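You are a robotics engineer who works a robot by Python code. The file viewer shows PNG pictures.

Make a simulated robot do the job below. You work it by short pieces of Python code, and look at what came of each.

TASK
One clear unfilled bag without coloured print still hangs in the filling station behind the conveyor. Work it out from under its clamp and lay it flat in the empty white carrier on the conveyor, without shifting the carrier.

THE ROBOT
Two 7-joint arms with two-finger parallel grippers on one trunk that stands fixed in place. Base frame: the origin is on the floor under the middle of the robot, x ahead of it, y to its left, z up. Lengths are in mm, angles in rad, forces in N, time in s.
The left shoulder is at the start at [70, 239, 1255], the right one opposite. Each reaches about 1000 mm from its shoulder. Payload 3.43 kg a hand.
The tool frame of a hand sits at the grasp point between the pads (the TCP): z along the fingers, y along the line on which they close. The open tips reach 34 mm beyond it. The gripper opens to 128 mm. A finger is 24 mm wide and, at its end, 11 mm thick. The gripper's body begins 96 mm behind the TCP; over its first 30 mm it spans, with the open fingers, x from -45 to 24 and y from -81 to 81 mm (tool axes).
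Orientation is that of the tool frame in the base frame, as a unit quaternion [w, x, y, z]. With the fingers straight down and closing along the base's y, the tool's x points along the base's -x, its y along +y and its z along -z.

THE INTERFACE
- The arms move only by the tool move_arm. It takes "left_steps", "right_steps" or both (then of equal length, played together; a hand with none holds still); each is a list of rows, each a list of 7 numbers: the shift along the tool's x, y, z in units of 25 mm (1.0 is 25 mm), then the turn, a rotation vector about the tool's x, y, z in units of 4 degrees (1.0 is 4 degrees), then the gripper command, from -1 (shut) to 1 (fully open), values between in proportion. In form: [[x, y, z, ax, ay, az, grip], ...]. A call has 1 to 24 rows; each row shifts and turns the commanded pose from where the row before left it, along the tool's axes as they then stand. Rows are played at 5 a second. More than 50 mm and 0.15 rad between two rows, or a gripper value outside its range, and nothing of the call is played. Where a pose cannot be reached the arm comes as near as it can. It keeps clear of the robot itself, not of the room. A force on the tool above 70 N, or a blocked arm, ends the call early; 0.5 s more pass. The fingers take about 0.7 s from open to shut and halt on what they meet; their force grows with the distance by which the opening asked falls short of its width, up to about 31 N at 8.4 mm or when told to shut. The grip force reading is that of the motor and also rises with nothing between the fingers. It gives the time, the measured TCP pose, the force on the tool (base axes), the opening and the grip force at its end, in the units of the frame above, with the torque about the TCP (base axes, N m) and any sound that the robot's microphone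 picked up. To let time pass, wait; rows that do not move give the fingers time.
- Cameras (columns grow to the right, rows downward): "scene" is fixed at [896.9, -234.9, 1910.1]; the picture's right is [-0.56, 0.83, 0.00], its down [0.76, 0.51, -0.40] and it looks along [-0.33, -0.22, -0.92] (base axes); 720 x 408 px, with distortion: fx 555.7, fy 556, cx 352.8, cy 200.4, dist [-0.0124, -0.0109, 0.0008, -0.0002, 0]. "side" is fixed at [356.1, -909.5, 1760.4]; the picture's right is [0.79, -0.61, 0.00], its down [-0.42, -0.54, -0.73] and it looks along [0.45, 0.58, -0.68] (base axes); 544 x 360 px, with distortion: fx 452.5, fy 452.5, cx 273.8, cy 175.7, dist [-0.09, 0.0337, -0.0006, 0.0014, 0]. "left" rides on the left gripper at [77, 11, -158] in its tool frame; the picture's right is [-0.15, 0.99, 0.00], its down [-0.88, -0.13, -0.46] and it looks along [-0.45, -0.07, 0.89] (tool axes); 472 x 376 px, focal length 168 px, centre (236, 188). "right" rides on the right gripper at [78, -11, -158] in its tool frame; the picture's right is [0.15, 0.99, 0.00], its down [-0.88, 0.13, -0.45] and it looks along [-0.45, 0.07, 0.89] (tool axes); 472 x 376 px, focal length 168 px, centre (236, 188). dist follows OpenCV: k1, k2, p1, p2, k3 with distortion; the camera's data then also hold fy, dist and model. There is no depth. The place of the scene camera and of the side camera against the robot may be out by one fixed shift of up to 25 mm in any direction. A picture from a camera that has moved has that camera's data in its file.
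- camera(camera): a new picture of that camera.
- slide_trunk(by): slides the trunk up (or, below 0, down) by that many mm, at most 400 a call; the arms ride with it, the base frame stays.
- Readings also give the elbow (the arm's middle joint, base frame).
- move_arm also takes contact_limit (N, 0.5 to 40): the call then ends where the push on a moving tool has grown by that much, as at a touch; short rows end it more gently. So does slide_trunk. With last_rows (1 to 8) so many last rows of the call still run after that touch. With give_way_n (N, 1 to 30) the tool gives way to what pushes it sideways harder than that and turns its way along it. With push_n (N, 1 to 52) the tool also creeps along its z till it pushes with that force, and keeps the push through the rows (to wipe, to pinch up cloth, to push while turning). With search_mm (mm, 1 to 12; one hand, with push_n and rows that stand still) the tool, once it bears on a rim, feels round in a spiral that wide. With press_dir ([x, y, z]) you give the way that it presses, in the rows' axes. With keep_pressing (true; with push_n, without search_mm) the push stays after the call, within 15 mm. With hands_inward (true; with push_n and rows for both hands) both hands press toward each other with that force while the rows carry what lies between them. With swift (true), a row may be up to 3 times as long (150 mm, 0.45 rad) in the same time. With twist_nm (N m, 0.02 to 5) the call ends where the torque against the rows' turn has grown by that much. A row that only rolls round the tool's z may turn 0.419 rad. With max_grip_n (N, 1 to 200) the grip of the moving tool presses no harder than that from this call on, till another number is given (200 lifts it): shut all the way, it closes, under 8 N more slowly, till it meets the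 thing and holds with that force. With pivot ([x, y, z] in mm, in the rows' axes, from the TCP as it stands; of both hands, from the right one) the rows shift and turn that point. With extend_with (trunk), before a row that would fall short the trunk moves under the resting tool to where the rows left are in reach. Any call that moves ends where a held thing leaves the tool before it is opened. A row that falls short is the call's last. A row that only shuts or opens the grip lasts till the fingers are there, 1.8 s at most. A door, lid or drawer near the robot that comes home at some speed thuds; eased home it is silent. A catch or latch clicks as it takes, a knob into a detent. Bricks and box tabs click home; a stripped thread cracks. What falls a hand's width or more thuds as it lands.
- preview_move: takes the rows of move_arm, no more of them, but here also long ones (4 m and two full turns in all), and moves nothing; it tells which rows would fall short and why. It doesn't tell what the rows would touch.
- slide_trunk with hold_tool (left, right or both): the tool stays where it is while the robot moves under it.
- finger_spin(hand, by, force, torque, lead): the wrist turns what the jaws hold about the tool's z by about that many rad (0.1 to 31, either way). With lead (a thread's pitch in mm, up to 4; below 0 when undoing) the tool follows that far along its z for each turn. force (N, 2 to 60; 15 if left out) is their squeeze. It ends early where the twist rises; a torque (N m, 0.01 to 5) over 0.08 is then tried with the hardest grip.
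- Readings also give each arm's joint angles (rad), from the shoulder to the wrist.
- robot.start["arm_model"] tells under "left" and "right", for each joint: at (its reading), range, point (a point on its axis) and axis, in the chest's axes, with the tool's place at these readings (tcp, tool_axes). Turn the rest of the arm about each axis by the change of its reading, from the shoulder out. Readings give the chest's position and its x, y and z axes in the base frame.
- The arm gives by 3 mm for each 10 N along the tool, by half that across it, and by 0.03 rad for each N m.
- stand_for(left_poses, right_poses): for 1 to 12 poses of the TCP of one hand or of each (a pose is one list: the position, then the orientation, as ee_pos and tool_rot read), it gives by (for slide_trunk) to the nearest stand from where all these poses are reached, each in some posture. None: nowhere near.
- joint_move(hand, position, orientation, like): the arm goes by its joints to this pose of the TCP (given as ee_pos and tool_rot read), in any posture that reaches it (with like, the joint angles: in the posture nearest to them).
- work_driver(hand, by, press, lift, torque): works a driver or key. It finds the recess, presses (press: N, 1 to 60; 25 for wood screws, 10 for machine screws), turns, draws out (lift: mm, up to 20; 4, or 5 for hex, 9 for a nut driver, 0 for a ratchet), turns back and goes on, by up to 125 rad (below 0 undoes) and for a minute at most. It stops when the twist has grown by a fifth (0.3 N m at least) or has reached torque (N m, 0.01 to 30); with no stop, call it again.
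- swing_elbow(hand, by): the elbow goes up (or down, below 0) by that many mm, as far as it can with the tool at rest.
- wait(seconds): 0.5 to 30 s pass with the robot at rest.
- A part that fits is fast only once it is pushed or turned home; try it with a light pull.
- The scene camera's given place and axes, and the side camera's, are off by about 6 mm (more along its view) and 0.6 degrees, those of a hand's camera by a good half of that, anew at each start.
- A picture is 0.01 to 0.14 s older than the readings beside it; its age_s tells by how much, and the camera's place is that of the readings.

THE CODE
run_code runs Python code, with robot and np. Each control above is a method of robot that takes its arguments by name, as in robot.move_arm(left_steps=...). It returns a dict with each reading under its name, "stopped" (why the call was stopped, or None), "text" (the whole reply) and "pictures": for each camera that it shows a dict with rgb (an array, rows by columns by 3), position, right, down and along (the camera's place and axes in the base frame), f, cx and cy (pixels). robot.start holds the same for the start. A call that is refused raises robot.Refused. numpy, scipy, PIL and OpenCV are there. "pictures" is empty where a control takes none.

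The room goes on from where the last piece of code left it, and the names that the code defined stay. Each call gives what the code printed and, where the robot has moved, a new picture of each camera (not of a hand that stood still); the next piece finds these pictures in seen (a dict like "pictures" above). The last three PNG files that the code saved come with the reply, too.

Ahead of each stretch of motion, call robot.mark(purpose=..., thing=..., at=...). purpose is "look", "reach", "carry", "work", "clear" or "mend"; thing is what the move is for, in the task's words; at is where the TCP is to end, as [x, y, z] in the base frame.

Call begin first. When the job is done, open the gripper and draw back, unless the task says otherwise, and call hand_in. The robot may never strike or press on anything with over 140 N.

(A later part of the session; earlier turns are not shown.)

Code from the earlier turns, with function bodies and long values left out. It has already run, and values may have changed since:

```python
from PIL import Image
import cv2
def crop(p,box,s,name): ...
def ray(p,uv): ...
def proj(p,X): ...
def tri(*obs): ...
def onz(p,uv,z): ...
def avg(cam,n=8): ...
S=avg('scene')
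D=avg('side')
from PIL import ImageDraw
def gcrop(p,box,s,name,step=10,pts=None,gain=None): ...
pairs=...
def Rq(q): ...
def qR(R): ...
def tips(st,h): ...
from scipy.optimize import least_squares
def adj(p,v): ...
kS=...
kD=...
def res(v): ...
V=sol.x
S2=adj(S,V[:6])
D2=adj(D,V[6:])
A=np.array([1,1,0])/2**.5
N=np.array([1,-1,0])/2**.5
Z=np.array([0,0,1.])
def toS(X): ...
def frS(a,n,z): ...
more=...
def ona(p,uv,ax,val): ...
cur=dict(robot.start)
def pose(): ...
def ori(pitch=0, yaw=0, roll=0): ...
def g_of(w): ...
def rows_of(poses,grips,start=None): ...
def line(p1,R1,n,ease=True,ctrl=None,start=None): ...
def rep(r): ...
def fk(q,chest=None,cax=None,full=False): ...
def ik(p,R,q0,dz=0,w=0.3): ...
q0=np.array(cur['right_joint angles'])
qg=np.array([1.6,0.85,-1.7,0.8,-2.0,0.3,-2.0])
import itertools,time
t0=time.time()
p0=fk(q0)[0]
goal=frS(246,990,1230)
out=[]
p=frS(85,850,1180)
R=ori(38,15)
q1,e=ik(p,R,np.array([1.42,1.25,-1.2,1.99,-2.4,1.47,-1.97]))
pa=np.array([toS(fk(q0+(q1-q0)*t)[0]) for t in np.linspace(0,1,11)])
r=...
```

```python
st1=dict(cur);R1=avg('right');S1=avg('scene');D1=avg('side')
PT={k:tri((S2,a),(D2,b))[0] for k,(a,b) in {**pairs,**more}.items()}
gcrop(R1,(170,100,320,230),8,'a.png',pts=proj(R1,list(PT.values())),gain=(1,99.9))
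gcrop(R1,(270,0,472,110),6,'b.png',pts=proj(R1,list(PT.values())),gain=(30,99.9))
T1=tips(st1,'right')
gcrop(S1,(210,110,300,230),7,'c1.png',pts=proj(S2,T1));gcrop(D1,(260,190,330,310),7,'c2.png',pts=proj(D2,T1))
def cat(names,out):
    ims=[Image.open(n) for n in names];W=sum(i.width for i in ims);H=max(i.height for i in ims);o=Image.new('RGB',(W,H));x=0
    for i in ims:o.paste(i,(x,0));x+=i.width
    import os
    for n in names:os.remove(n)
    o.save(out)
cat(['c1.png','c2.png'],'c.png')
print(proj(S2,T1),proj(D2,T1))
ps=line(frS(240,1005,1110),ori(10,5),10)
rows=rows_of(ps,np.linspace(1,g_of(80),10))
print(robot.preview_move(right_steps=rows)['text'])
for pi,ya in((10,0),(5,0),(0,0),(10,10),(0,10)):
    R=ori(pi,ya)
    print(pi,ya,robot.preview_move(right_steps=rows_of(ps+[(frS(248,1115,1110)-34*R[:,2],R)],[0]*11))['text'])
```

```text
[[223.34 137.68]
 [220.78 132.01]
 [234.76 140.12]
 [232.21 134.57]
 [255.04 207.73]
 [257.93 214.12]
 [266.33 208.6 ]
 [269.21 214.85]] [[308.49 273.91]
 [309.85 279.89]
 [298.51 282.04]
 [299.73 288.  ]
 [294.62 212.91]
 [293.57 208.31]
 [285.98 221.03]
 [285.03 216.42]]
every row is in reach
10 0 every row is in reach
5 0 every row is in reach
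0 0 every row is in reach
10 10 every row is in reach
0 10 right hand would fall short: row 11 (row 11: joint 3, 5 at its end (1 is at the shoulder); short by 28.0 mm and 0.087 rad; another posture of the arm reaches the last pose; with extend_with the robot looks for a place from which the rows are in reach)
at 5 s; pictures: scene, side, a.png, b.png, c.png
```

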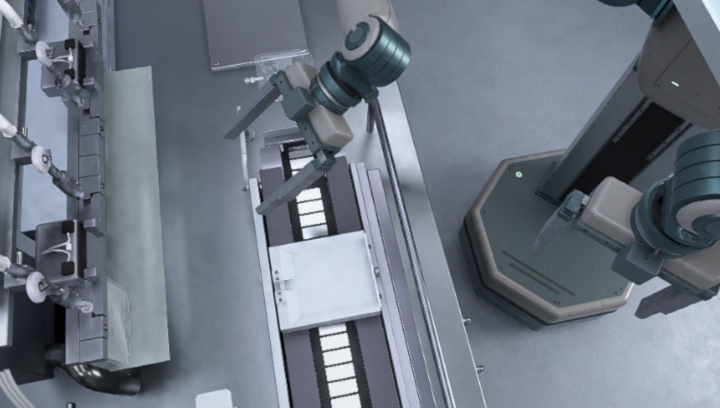

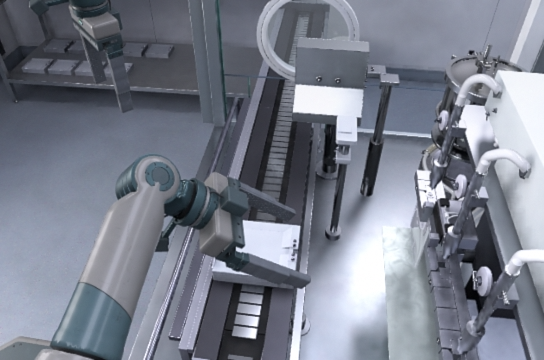

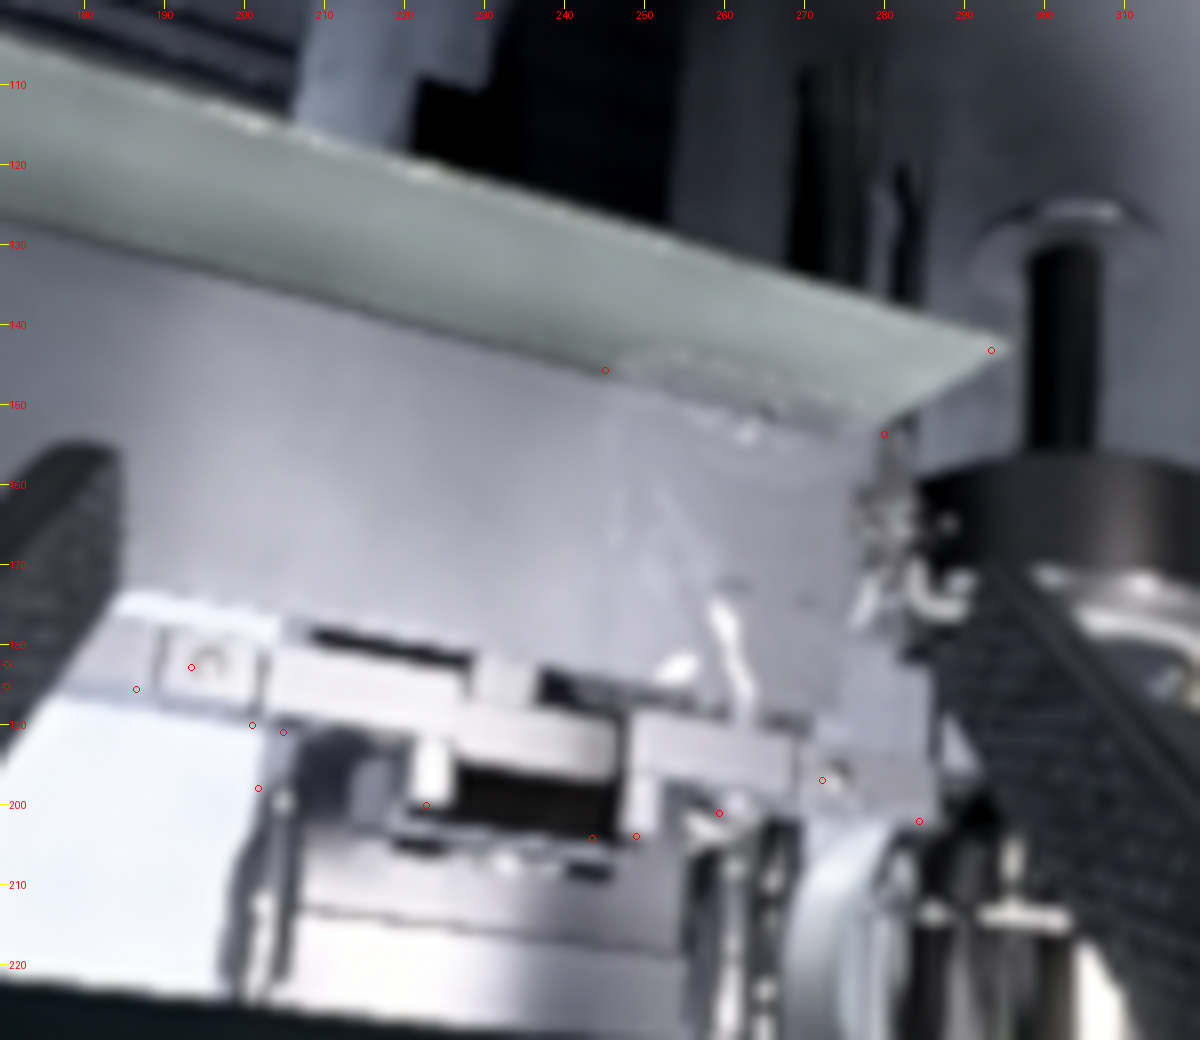

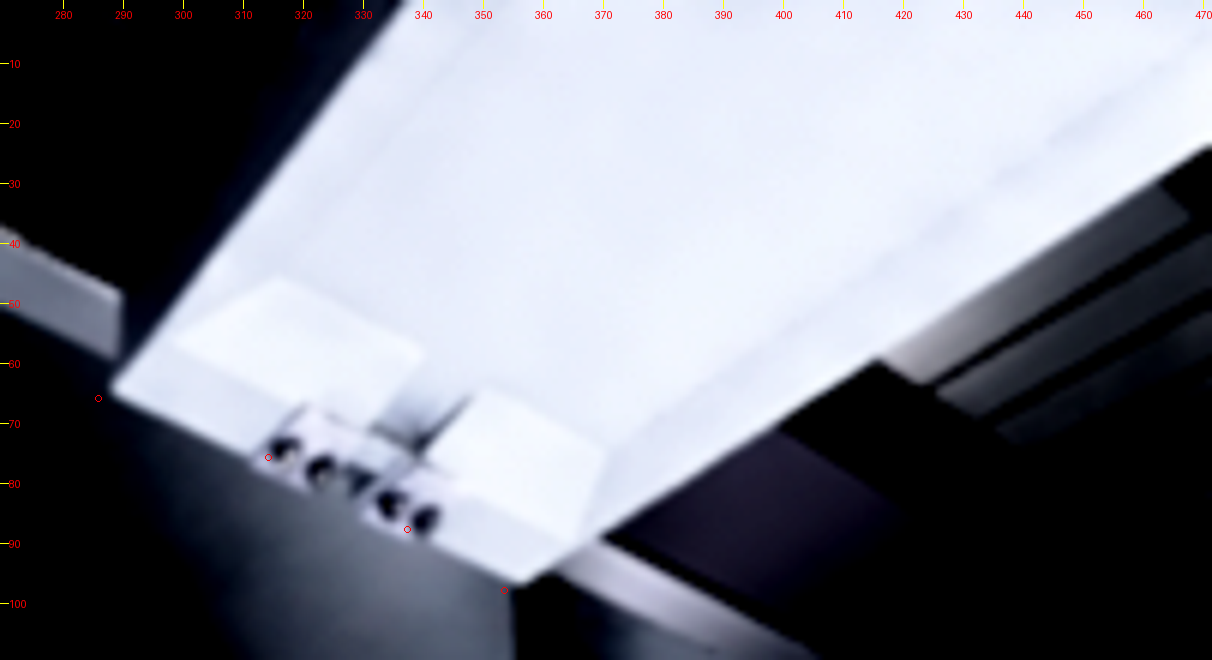

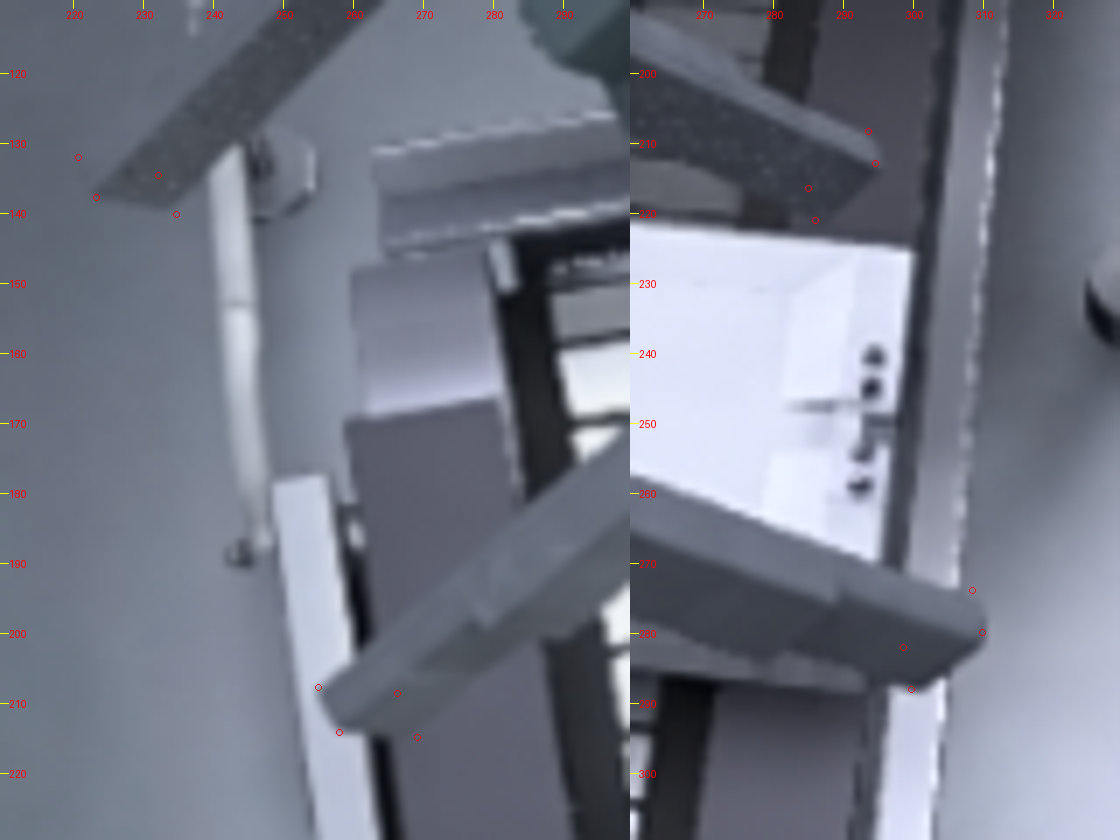

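```python
p=frS(248,1025,1112)
ps=line(p,ori(6,0),10)
rows=rows_of(ps,np.linspace(1,g_of(60),10));print(np.abs(rows).max(0))
print(robot.preview_move(right_steps=rows)['text'])
robot.mark(purpose="reach",thing="clear unfilled bag",at=[float(x) for x in p])
r=robot.move_arm(right_steps=rows);rep(r);print(r['right_joint angles'],r['chest position'])
st2=dict(cur);R2=avg('right',12);S3=avg('scene');D3=avg('side')
gcrop(R2,(175,70,305,200),9,'a.png',gain=(1,99.9))
```

```text
[0.24 0.7  1.03 0.43 0.99 0.18 1.  ]
every row is in reach
stop None t 7.9 S [ 248.48 1024.6  1111.8 ] tip [ 248.61 1058.4  1108.14] z [  0.4  99.4 -10.8] F [-0.28  0.57 -0.2 ] T [ 21. -35. -30.] open 60.4 gf 0.1
[1.698, 0.623, -2.218, 1.127, -2.861, 1.162, -1.11] [5.9, -2.3, 1254.4]
at 8 s; pictures: scene, right, side, a.png
```

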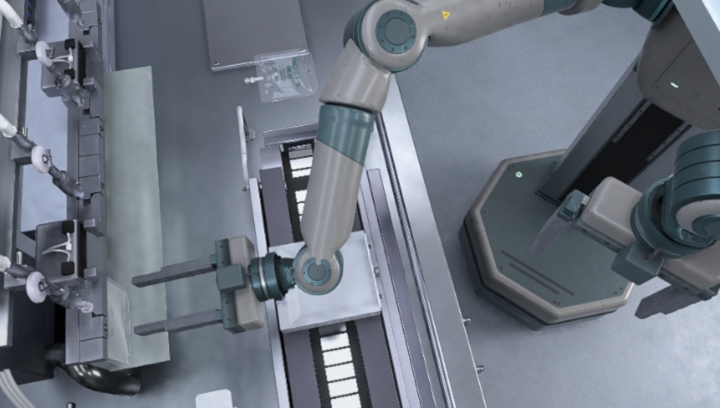

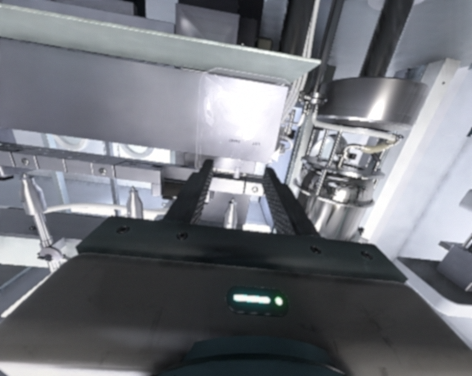

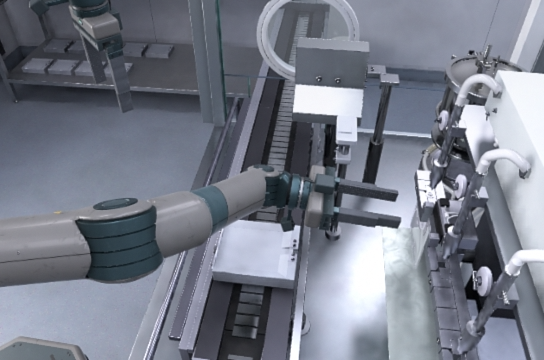

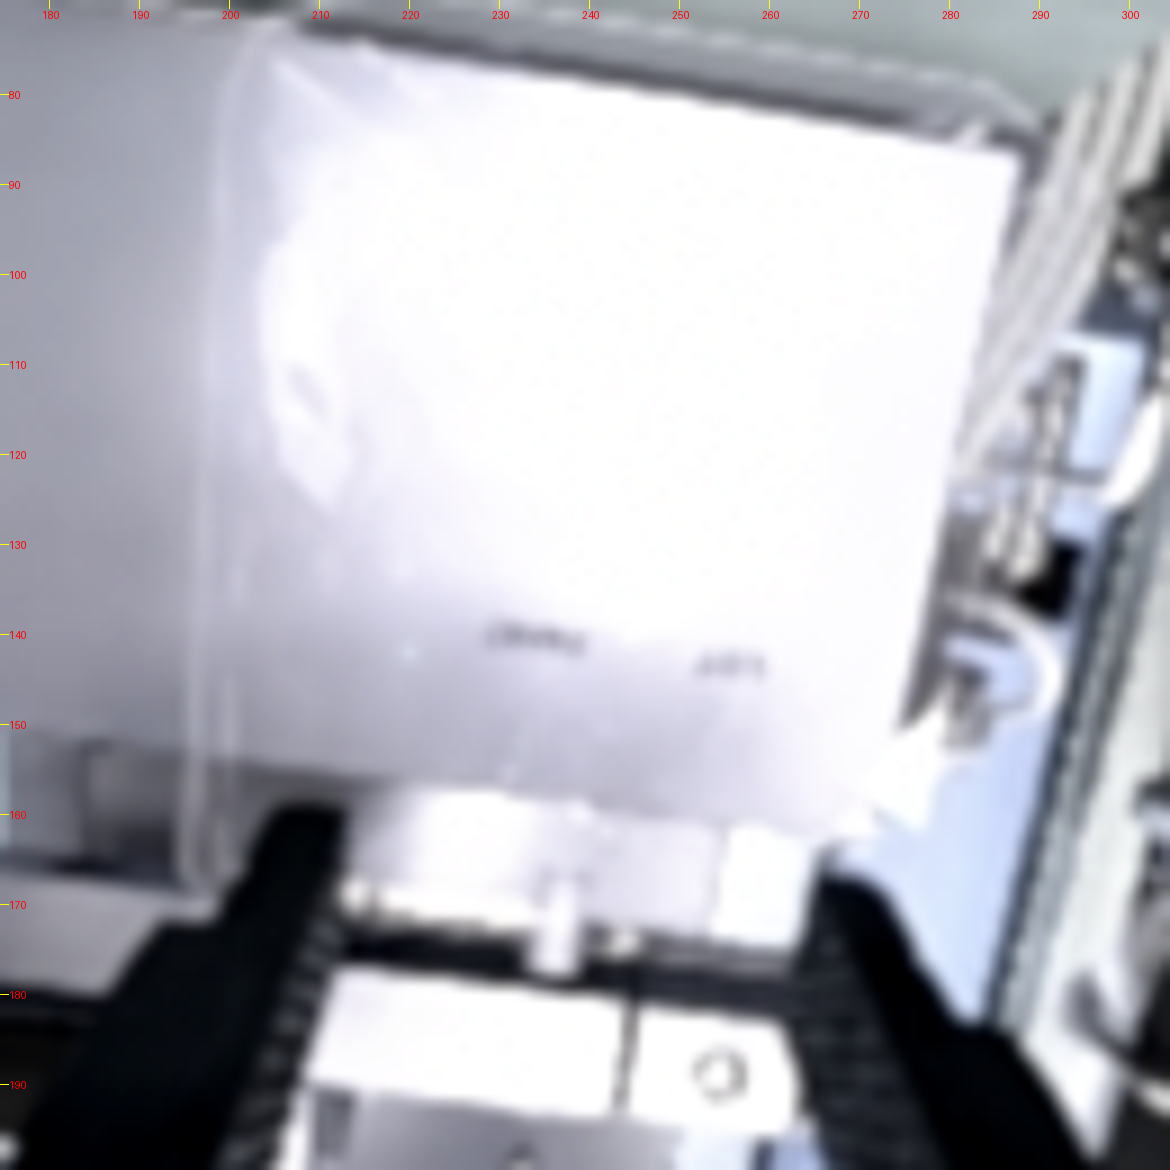

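```python
def rect(p,fn,xr,yr,s,name,gain=(1,99.9),step=10):
    xs=np.arange(xr[0],xr[1],1/s*np.sign(xr[1]-xr[0]));ys=np.arange(yr[0],yr[1],1/s*np.sign(yr[1]-yr[0]))
    X,Y=np.meshgrid(xs,ys);W=fn(X.reshape(-1,1),Y.reshape(-1,1))
    Xc=(W-np.array(p['position']))@np.array([p['right'],p['down'],p['along']]).T
    x=Xc[:,0]/Xc[:,2];y=Xc[:,1]/Xc[:,2];k=np.array(p.get('dist',np.zeros(5)));r2=x*x+y*y;f=1+k[0]*r2+k[1]*r2*r2
    u=(x*f+2*k[2]*x*y+k[3]*(r2+2*x*x))*p['f']+p['cx'];v=(y*f+k[2]*(r2+2*y*y)+2*k[3]*x*y)*p.get('fy',p['f'])+p['cy']
    im=cv2.remap(p['rgb'].astype(np.float32),u.reshape(X.shape).astype(np.float32),v.reshape(X.shape).astype(np.float32),cv2.INTER_CUBIC)
    lo_,hi_=np.percentile(im,gain);im=Image.fromarray(np.clip((im-lo_)/(hi_-lo_)*255,0,255).astype(np.uint8));d=ImageDraw.Draw(im)
    for x in range(min(xr),max(xr),step):
        U=abs(x-xr[0])*s;d.line([U,0,U,8],fill=(255,255,0));d.text((U-8,9),str(x),fill=(255,0,0))
    for y in range(min(yr),max(yr),step):
        U=abs(y-yr[0])*s;d.line([0,U,8,U],fill=(255,255,0));d.text((9,U-5),str(y),fill=(255,0,0))
    im.save(name)
T2=tips(st2,'right')
gcrop(R2,(20,120,340,240),4.5,'a.png',pts=proj(R2,list(PT.values())+list(T2)),gain=(1,99.9))
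gcrop(R2,(185,45,330,215),7,'b.png',pts=proj(R2,list(PT.values())+list(T2)))
gcrop(S3,(120,265,170,345),10,'c1.png',pts=proj(S2,T2));gcrop(D3,(370,175,420,240),10,'c2.png',pts=proj(D2,T2));cat(['c1.png','c2.png'],'c.png')
print(proj(R2,T2),proj(S2,T2),proj(D2,T2))
```

```text
[[210.92 178.03]
 [202.05 176.84]
 [212.53 159.57]
 [203.19 158.24]
 [258.51 184.46]
 [266.99 185.6 ]
 [262.64 166.71]
 [271.56 167.97]] [[132.63 284.41]
 [132.28 277.16]
 [140.09 288.25]
 [139.72 281.17]
 [134.61 325.63]
 [134.99 333.4 ]
 [142.24 328.44]
 [142.65 336.01]] [[399.49 214.78]
 [399.96 219.14]
 [395.75 223.05]
 [396.17 227.4 ]
 [397.05 192.24]
 [396.63 188.37]
 [393.55 200.53]
 [393.16 196.65]]
at 8 s; pictures: a.png, b.png, c.png
```

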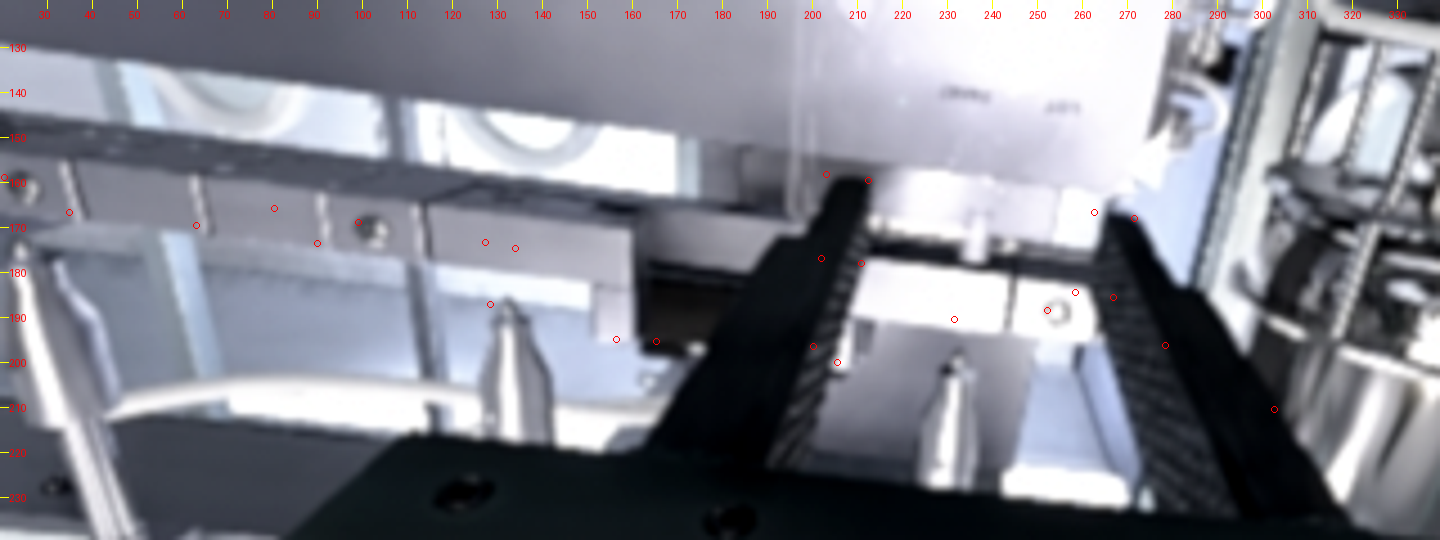

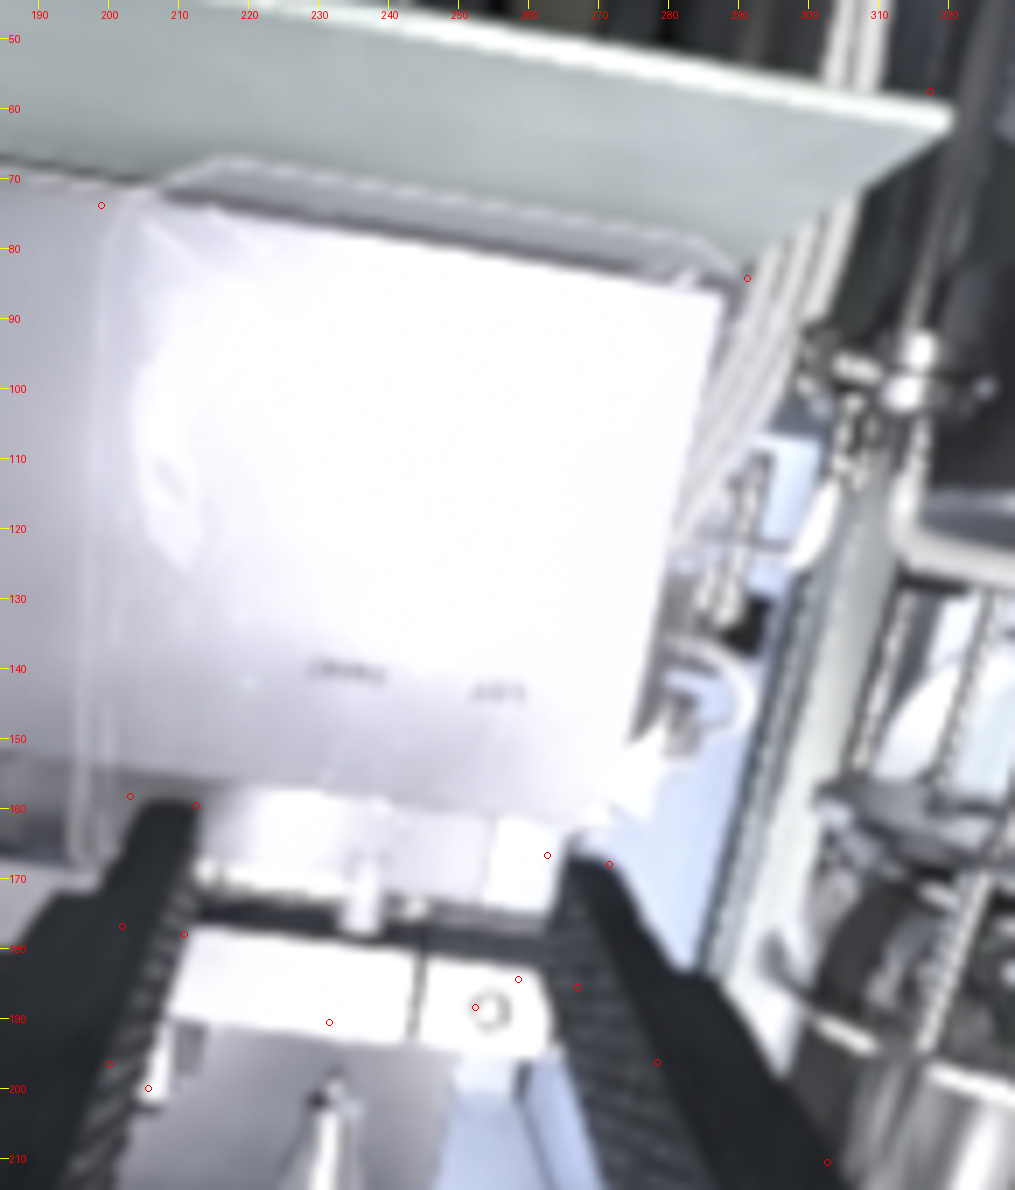

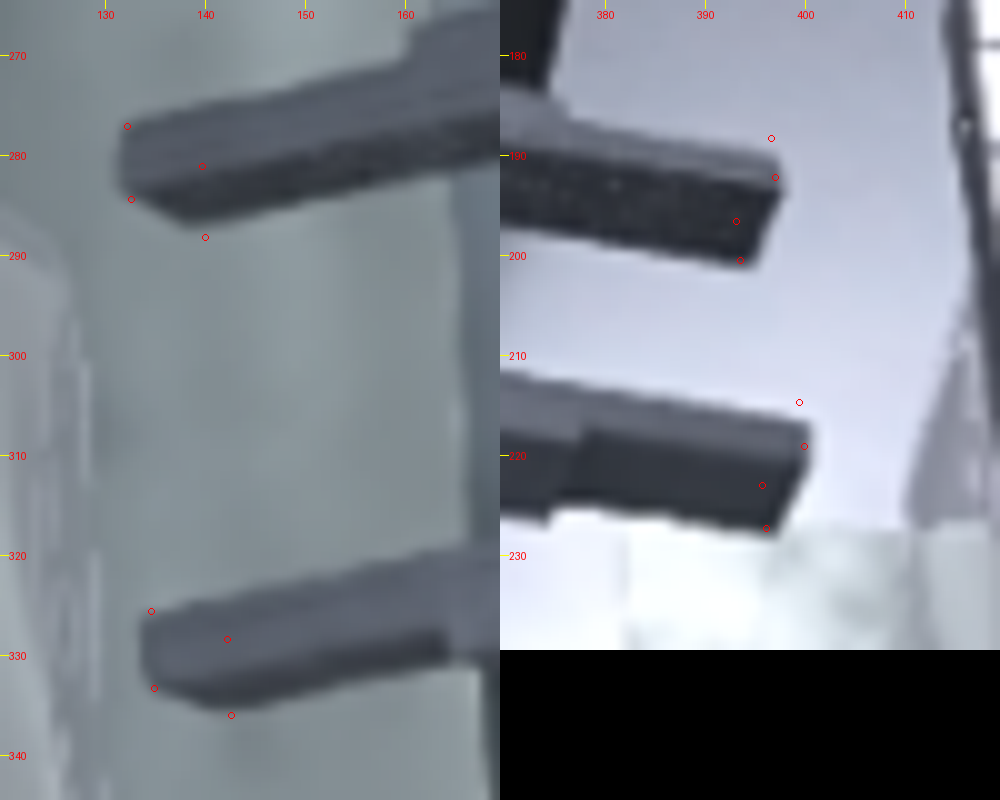

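```python
kS2=kS+[(T1[0],(222.8,137.5)),(T1[2],(234,139.7)),(T1[4],(254.6,208)),(T1[5],(258,214.3)),(T2[0],(131.3,283.7)),(T2[1],(131.2,276.5)),(T2[2],(138.8,287.5)),(T2[4],(133.3,326.2)),(T2[5],(133.6,333)),(T2[7],(141.7,335.8))]
kD2=kD+[(T1[1],(310.2,280.3)),(T1[3],(300,288.3)),(T1[4],(295.3,212.8)),(T1[6],(286.3,221.2)),(T2[0],(400.6,216.4)),(T2[3],(397.3,228.4)),(T2[4],(398.3,193.3)),(T2[5],(397.5,189.7)),(T2[6],(395,201.5))]
kH=[(R2,T2[2],(213,159.7)),(R2,T2[6],(264.3,166.5))]
hobs={'scr4':[(R1,(274.5,196.5)),(R2,(254.4,189))],'scr3':[(R1,(195.7,182.2)),(R2,(102.2,170.8))],'scr2':[(R2,(25,161.5))],
'c1':[(R1,(287.8,64.6))],'c4':[(R1,(356.5,97))],'s1':[(R1,(317.3,74.6))],'s4':[(R1,(340.5,86.3))],'tray':[(R1,(295.8,142.7)),(R2,(321,62.5))],'g1':[(R2,(92.7,175))],'g2':[(R2,(66,171.5))]}
def adjh(p,v):
    C=np.array([p['right'],p['down'],p['along']]).T
    return adj(p,np.r_[C@v[:3],C@v[3:6]])
def allobs(k,v):
    return [(adj(S,v[:6]),pairs[k][0]),(adj(D,v[6:12]),pairs[k][1])]+[(adjh(p,v[12:]),uv) for p,uv in hobs.get(k,[])]
def res(v):
    s=adj(S,v[:6]);d=adj(D,v[6:12]);r=[]
    for X,uv in kS2:r+=list((proj(s,X)[0]-uv)/0.7)
    for X,uv in kD2:r+=list((proj(d,X)[0]-uv)/0.7)
    for p,X,uv in kH:r+=list((proj(adjh(p,v[12:]),X)[0]-uv)/0.5)
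    for k in pairs:
        ob=allobs(k,v);X,_=triw(ob)
        for p,uv in ob:r+=list((proj(p,X)[0]-uv)/0.6)
    r+=list(v[:3]/15)+list(v[3:6]/0.007)+list(v[6:9]/15)+list(v[9:12]/0.007)+list(v[12:15]/3)+list(v[15:]/.006)
    return np.array(r)
def triw(obs):
    X,_=tri(*obs);A_=np.zeros((3,3));b=np.zeros(3)
    for p,uv in obs:
        o,r=ray(p,uv);w=(p['f']/np.linalg.norm(X-o))**2;M=w*(np.eye(3)-np.outer(r,r));A_+=M;b+=M@o
    X=np.linalg.solve(A_,b);return X,[np.round(proj(p,X)[0]-uv,1) for p,uv in obs]
sol=least_squares(res,np.r_[V[:12],np.zeros(6)],x_scale=[1,1,1,.001,.001,.001]*3,loss='soft_l1');V=sol.x
print(V*np.array([1,1,1,1000,1000,1000]*3),np.sqrt(np.mean(sol.fun**2)))
S2=adj(S,V[:6]);D2=adj(D,V[6:12]);H=lambda p:adjh(p,V[12:]);SS=lambda p:adj(p,V[:6]);DD=lambda p:adj(p,V[6:12])
for k in pairs:
    X,e=triw(allobs(k,V));PT[k]=X;print(k,toS(X),e)
print(proj(H(R2),T2[[2,6]]))
for k,uv in {'tube_top':(235.7,178),'tube_l':(233,175.5),'tube_r':(239,176.2),'tube_bot':(236.8,167),'bagtop':(226,172.5),'bagtopcorner':(194.5,169),'bottom':(248,72.7),'edge':(197,110)}.items():print(k,ona(H(R2),uv,N,toS(PT['port'])[1]))
for k,uv in {'lever bottom':(230,179),'lever top':(228,191.7),'gap':(244,186),'nozzle':(232.5,197.5)}.items():print(k,ona(H(R2),uv,N,toS(PT['g1'])[1]))
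rect(H(R2),lambda a,z:a*A+1110*N+z*Z,(160,340),(1190,970),5,'a.png',gain=(0,100))
rect(H(R1),lambda a,z:a*A+1110*N+z*Z,(160,340),(1190,970),5,'b.png',gain=(0,100))
rect(S2,lambda n,a:a*A+n*N+815*Z,(730,930),(-430,-270),6,'c.png')
```

```text
[  6.58  13.96  -5.12   9.41   4.28  -6.47  10.2   10.17 -16.56   4.88  -6.92   1.08  -0.35  -2.09  -0.54 -10.33  -7.74   5.76] 0.582354048253328
c1 [149.54 869.6  980.06] [array([-0., -0.]), array([-0. ,  0.2]), array([0.3, 0.2])]
c2 [150.41 701.06 979.45] [array([-0.,  0.]), array([-0.,  0.])]
c3 [295.28 700.74 977.93] [array([ 0.1, -0. ]), array([0.1, 0. ])]
c4 [294.98 870.44 978.85] [array([ 0.1, -0.1]), array([ 0.2, -0. ]), array([ 0.2, -0.2])]
s1 [197.74 862.67 982.52] [array([0.4, 0. ]), array([ 0.2, -0.1]), array([-0.4,  0.1])]
s4 [246.39 862.69 983.62] [array([ 0.4, -0. ]), array([0.3, 0. ]), array([-0.2,  0.1])]
port [ 249.66 1109.08 1154.82] [array([-0.,  0.]), array([-0.,  0.])]
scr4 [ 278.93 1091.06 1139.86] [array([ 0.1, -0. ]), array([0.2, 0.2]), array([-0.1, -0.3]), array([0.1, 0.2])]
scr3 [  61.22 1090.79 1139.78] [array([-0.,  0.]), array([-0.1, -0.1]), array([0.1, 0.4]), array([-0.2, -0.4])]
scr2 [ -40.36 1090.57 1140.12] [array([-0.2, -0. ]), array([-0.1, -0.2]), array([-0.6, -0.3])]
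railend [ 321.51 1092.63 1148.33] [array([-0.5,  0.1]), array([-0.6,  0.1])]
g1 [  46.49 1092.19 1148.92] [array([ 0.1, -0. ]), array([0. , 0.1]), array([0.2, 0. ])]
g2 [  10.44 1092.39 1148.36] [array([ 0.3, -0.1]), array([ 0.2, -0.1]), array([ 0.3, -0.1])]
g3 [ -26.33 1092.24 1149.01] [array([-0.1,  0. ]), array([-0.1,  0. ])]
tray [ 310.35 1050.64  988.02] [array([-0.4,  0.2]), array([-0.7, -0.8]), array([0.1, 0.3]), array([-0.5, -0.7])]
[[214.02 159.79]
 [264.12 166.55]]
tube_top [ 249.84 1109.08 1132.  ]
tube_l [ 245.14 1109.08 1128.52]
tube_r [ 254.52 1109.08 1128.41]
tube_bot [ 249.11 1109.08 1114.37]
bagtop [ 233.84 1109.08 1125.16]
bagtopcorner [ 185.73 1109.08 1126.01]
bottom [ 246.29 1109.08  992.36]
edge [ 185.26 1109.08 1043.74]
lever bottom [ 240.86 1092.19 1129.14]
lever top [ 240.36 1092.19 1149.44]
gap [ 262.76 1092.19 1137.25]
nozzle [ 248.29 1092.19 1158.05]
at 8 s; pictures: a.png, b.png, c.png
```

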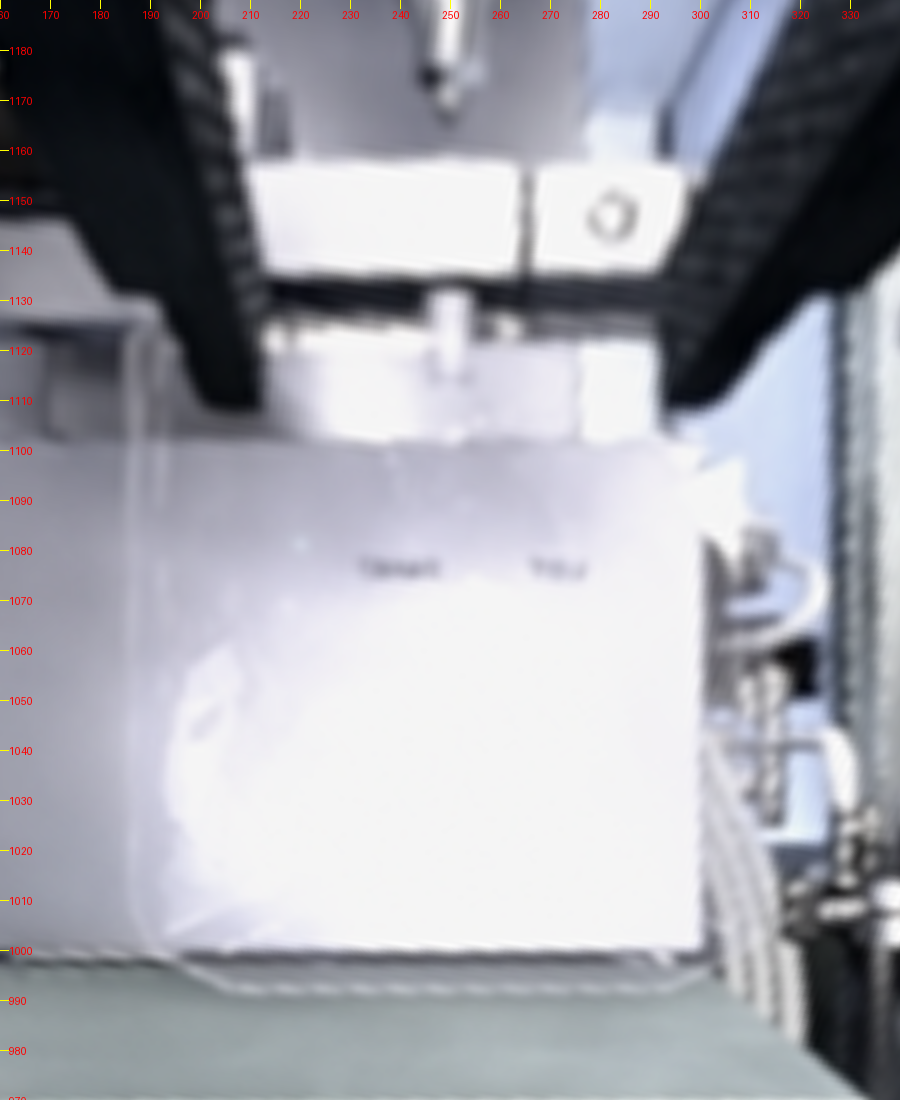

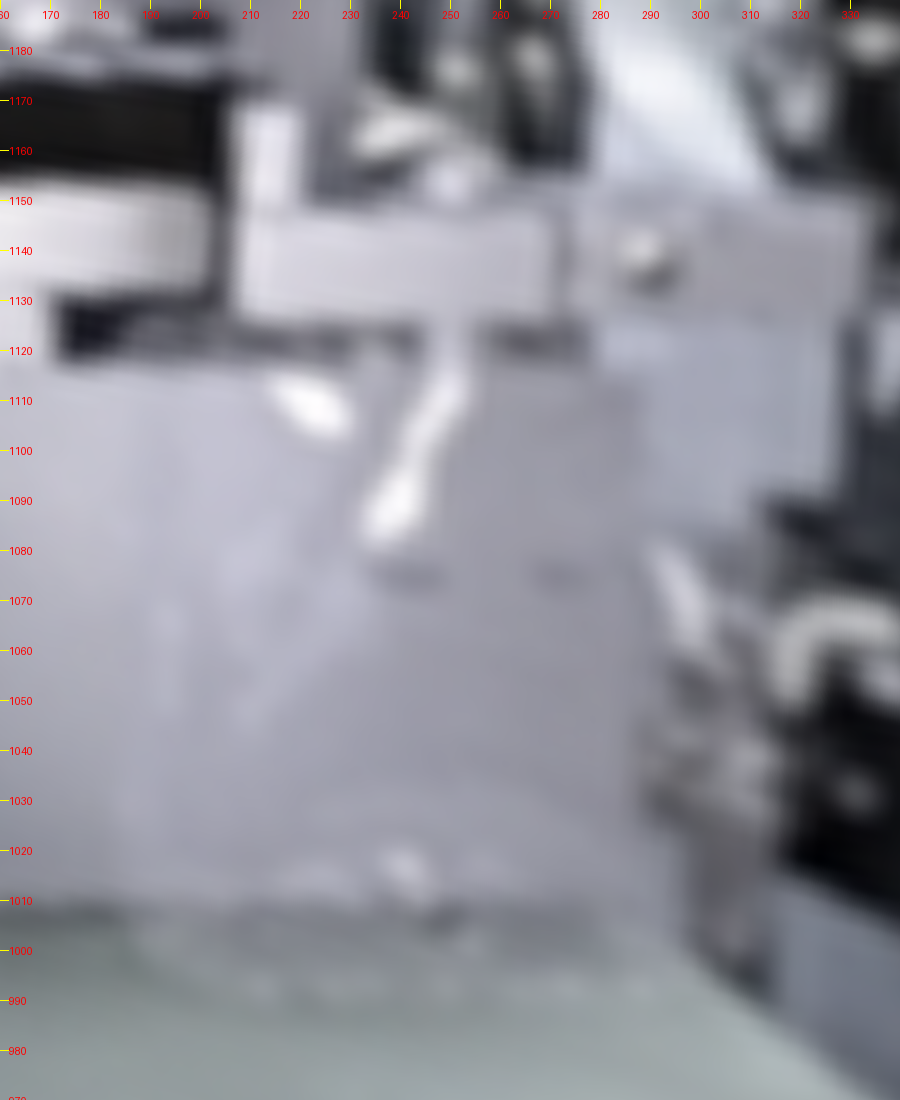

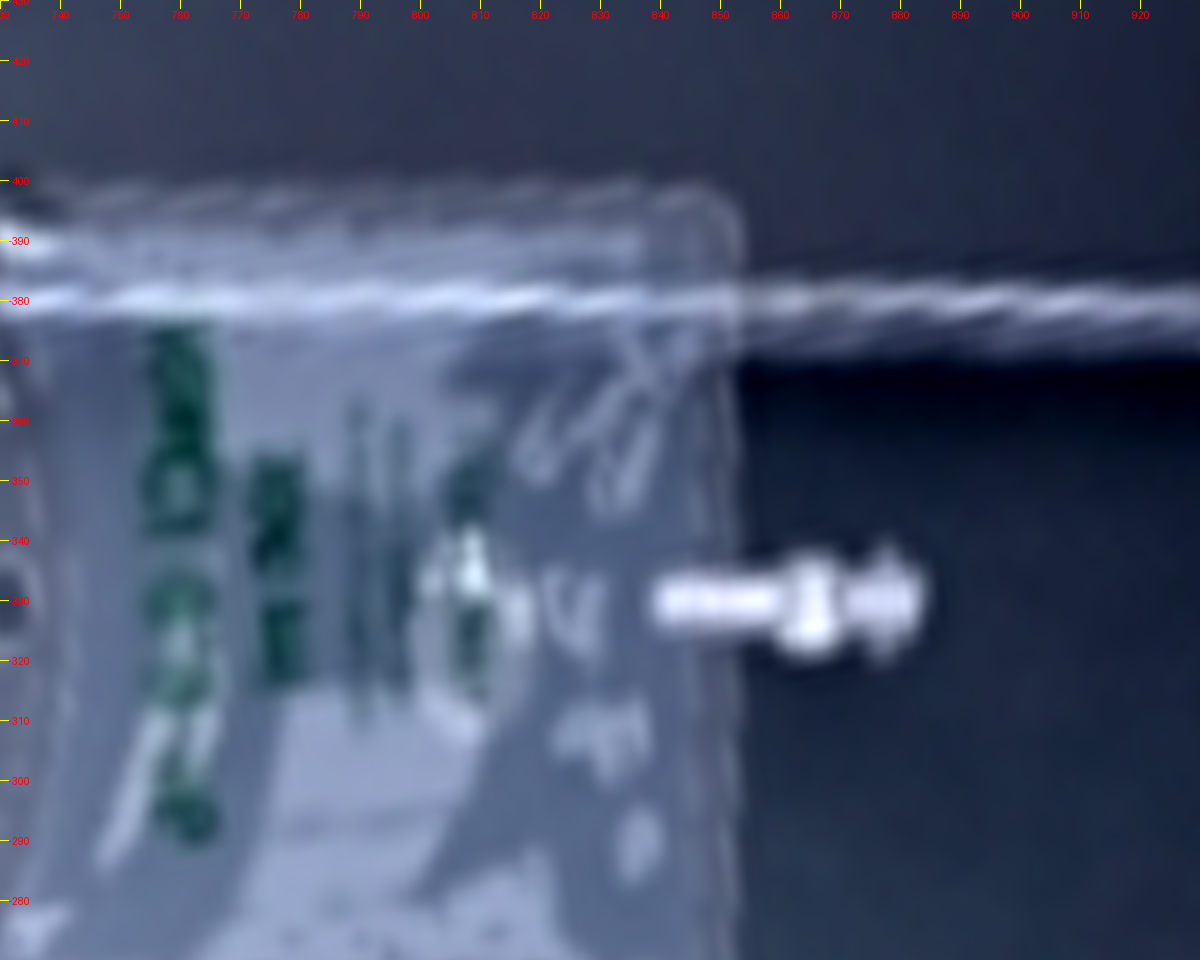

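```python
def tip_pose(a,n,z,pi=0,ya=0,ro=0):
    R=ori(pi,ya,ro);return frS(a,n,z)-34*R[:,2],R
def pv(ps):return robot.preview_move(right_steps=rows_of(ps,[0]*len(ps)))['text']
for pi in (0,3,6):
    print(pi,pv([tip_pose(249.6,1090,1114,pi),tip_pose(249.6,1116,1114,pi),tip_pose(249.6,1116,1080,pi),tip_pose(249.6,1040,1080,pi)]))
qc=np.array(cur['right_joint angles'])
for dz in (0,-60,-100,-150):
    for nm,(p,R) in {'g':tip_pose(249.6,1116,1114),'dn':tip_pose(249.6,1116,1080),'out':tip_pose(220,1040,1100),'hi':tip_pose(222,860,1040,80),'pl':tip_pose(222,840,970,90)}.items():
        q,e=ik(p,R,qc,dz);print(dz,nm,q,round(e,1))
print(toS(tri((H(R2),(288,86.5)),(H(R1),(277.7,154)))[0]))
print(ona(H(R2),(170,149.5),N,1146),ona(H(R2),(190,68.5),N,1146))
rect(S2,lambda n,a:a*A+n*N+1149*Z,(1070,1150),(30,330),4.5,'a.png',gain=(5,99.8))
rect(H(R2),lambda n,a:a*A+n*N+1129*Z,(1070,1150),(30,330),4.5,'b.png',gain=(1,70))
cat(['a.png','b.png'],'c.png')
```

```text
0 every row is in reach
3 every row is in reach
6 every row is in reach
0 g [ 1.61  0.47 -2.4   0.72 -2.83  0.94 -0.98] 0.0
0 dn [ 1.55  0.44 -2.42  0.64 -2.83  0.91 -0.93] 0.0
0 out [ 1.78  0.57 -2.54  1.22 -2.83  1.25 -0.84] 6.6
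0 hi [ 1.7   0.75 -1.67  1.11 -1.64  1.53 -1.99] 0.0
0 pl [ 1.55  0.71 -1.57  0.98 -1.57  1.55 -2.09] 0.0
-60 g [ 1.7   0.52 -2.33  0.8  -2.83  0.96 -1.1 ] 0.0
-60 dn [ 1.66  0.5  -2.37  0.76 -2.83  0.95 -1.03] 0.0
-60 out [ 1.89  0.61 -2.53  1.29 -2.83  1.24 -0.91] 0.0
-60 hi [ 1.77  0.73 -1.63  1.07 -1.63  1.63 -2.03] 0.0
-60 pl [ 1.63  0.71 -1.56  0.97 -1.56  1.64 -2.09] 0.0
-100 g [ 1.75  0.55 -2.26  0.83 -2.83  0.96 -1.19] 0.0
-100 dn [ 1.71  0.53 -2.32  0.81 -2.83  0.96 -1.11] 0.0
-100 out [ 1.93  0.64 -2.46  1.31 -2.83  1.24 -1.01] 0.0
-100 hi [ 1.81  0.71 -1.6   1.02 -1.63  1.69 -2.06] 0.0
-100 pl [ 1.68  0.69 -1.54  0.94 -1.56  1.7  -2.11] 0.0
-150 g [ 1.81  0.56 -2.2   0.84 -2.81  0.96 -1.3 ] 0.0
-150 dn [ 1.76  0.56 -2.23  0.84 -2.83  0.97 -1.23] 0.0
-150 out [ 1.97  0.69 -2.35  1.32 -2.83  1.24 -1.15] 0.0
-150 hi [ 1.87  0.67 -1.57  0.94 -1.65  1.77 -2.11] 0.0
-150 pl [ 1.75  0.67 -1.51  0.89 -1.57  1.79 -2.13] 0.0
[ 305.15 1131.13  994.83]
[ 136.32 1146.   1108.86] [ 165.14 1146.    990.13]
at 8 s; pictures: scene, side, c.png
```

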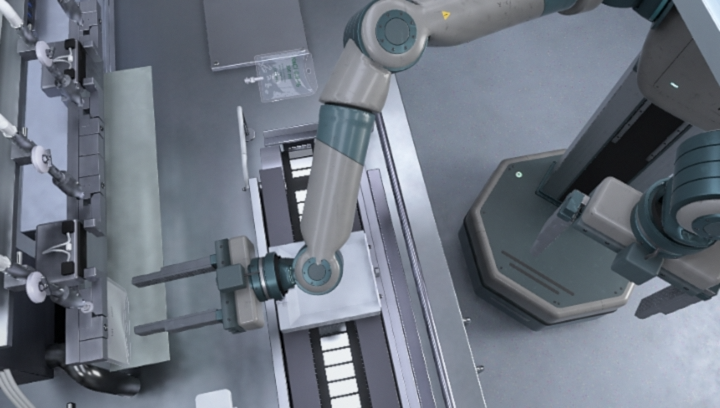

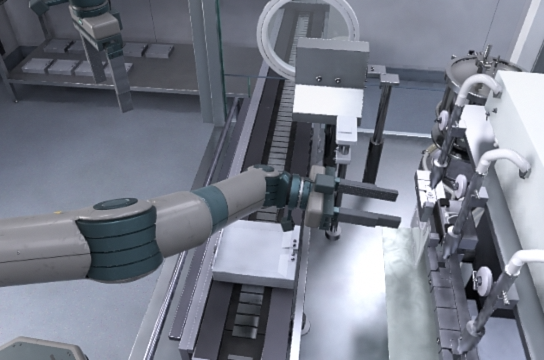

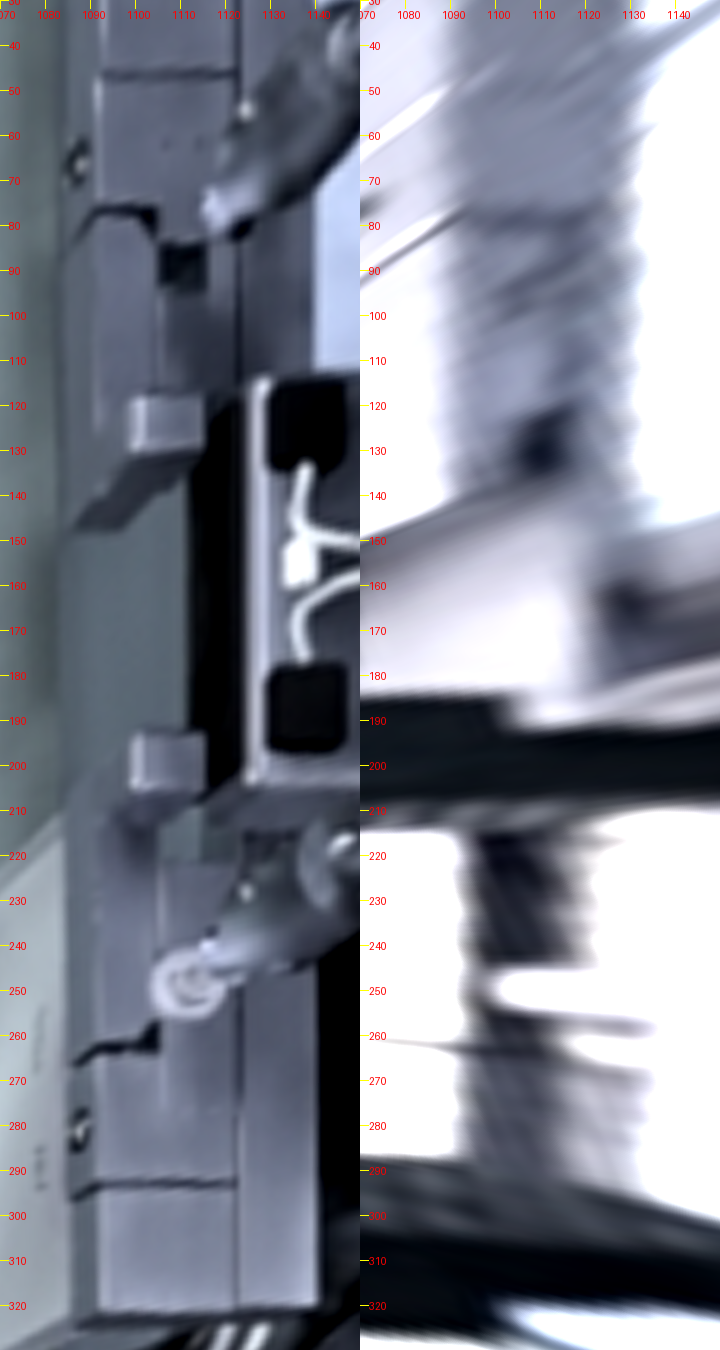

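```python
pa,Ra=tip_pose(249.6,1080,1113.5,1)
pb,Rb=tip_pose(249.6,1102,1113.5,1)
ps=line(pa,Ra,5,ease=False)+line(pb,Rb,5,ease=False,start=(pa,Ra))
rows=rows_of(ps,list(np.linspace(g_of(52),g_of(20),5))+[g_of(20)]*5)
robot.mark(purpose="reach",thing="clear unfilled bag",at=[float(x) for x in pb])
r=robot.move_arm(right_steps=rows,contact_limit=3);rep(r);print(r['right_joint angles'],r['chest position'])
def look(n=8):
    global Rn,Sn,Dn
    Rn=avg('right',n);Sn=avg('scene',n);Dn=avg('side',n)
    gcrop(Rn,(165,40,325,215),6,'a.png',gain=(1,100))
    gcrop(Sn,(60,255,160,380),8,'c1.png',gain=(1,99.9));gcrop(Dn,(380,160,455,285),8,'c2.png');cat(['c1.png','c2.png'],'b.png')
look()
```

```text
stop None t 10.5 S [ 250.46 1069.57 1114.2 ] tip [ 250.56 1103.56 1113.49] z [  0.3 100.   -2.1] F [ 0.14 -0.    0.6 ] T [  7.  -7. -10.] open 19.9 gf 0.0
[1.66, 0.515, -2.374, 0.862, -2.848, 1.016, -0.99] [6.7, -2.3, 1255.8]
at 11 s; pictures: scene, right, side, a.png, b.png
```

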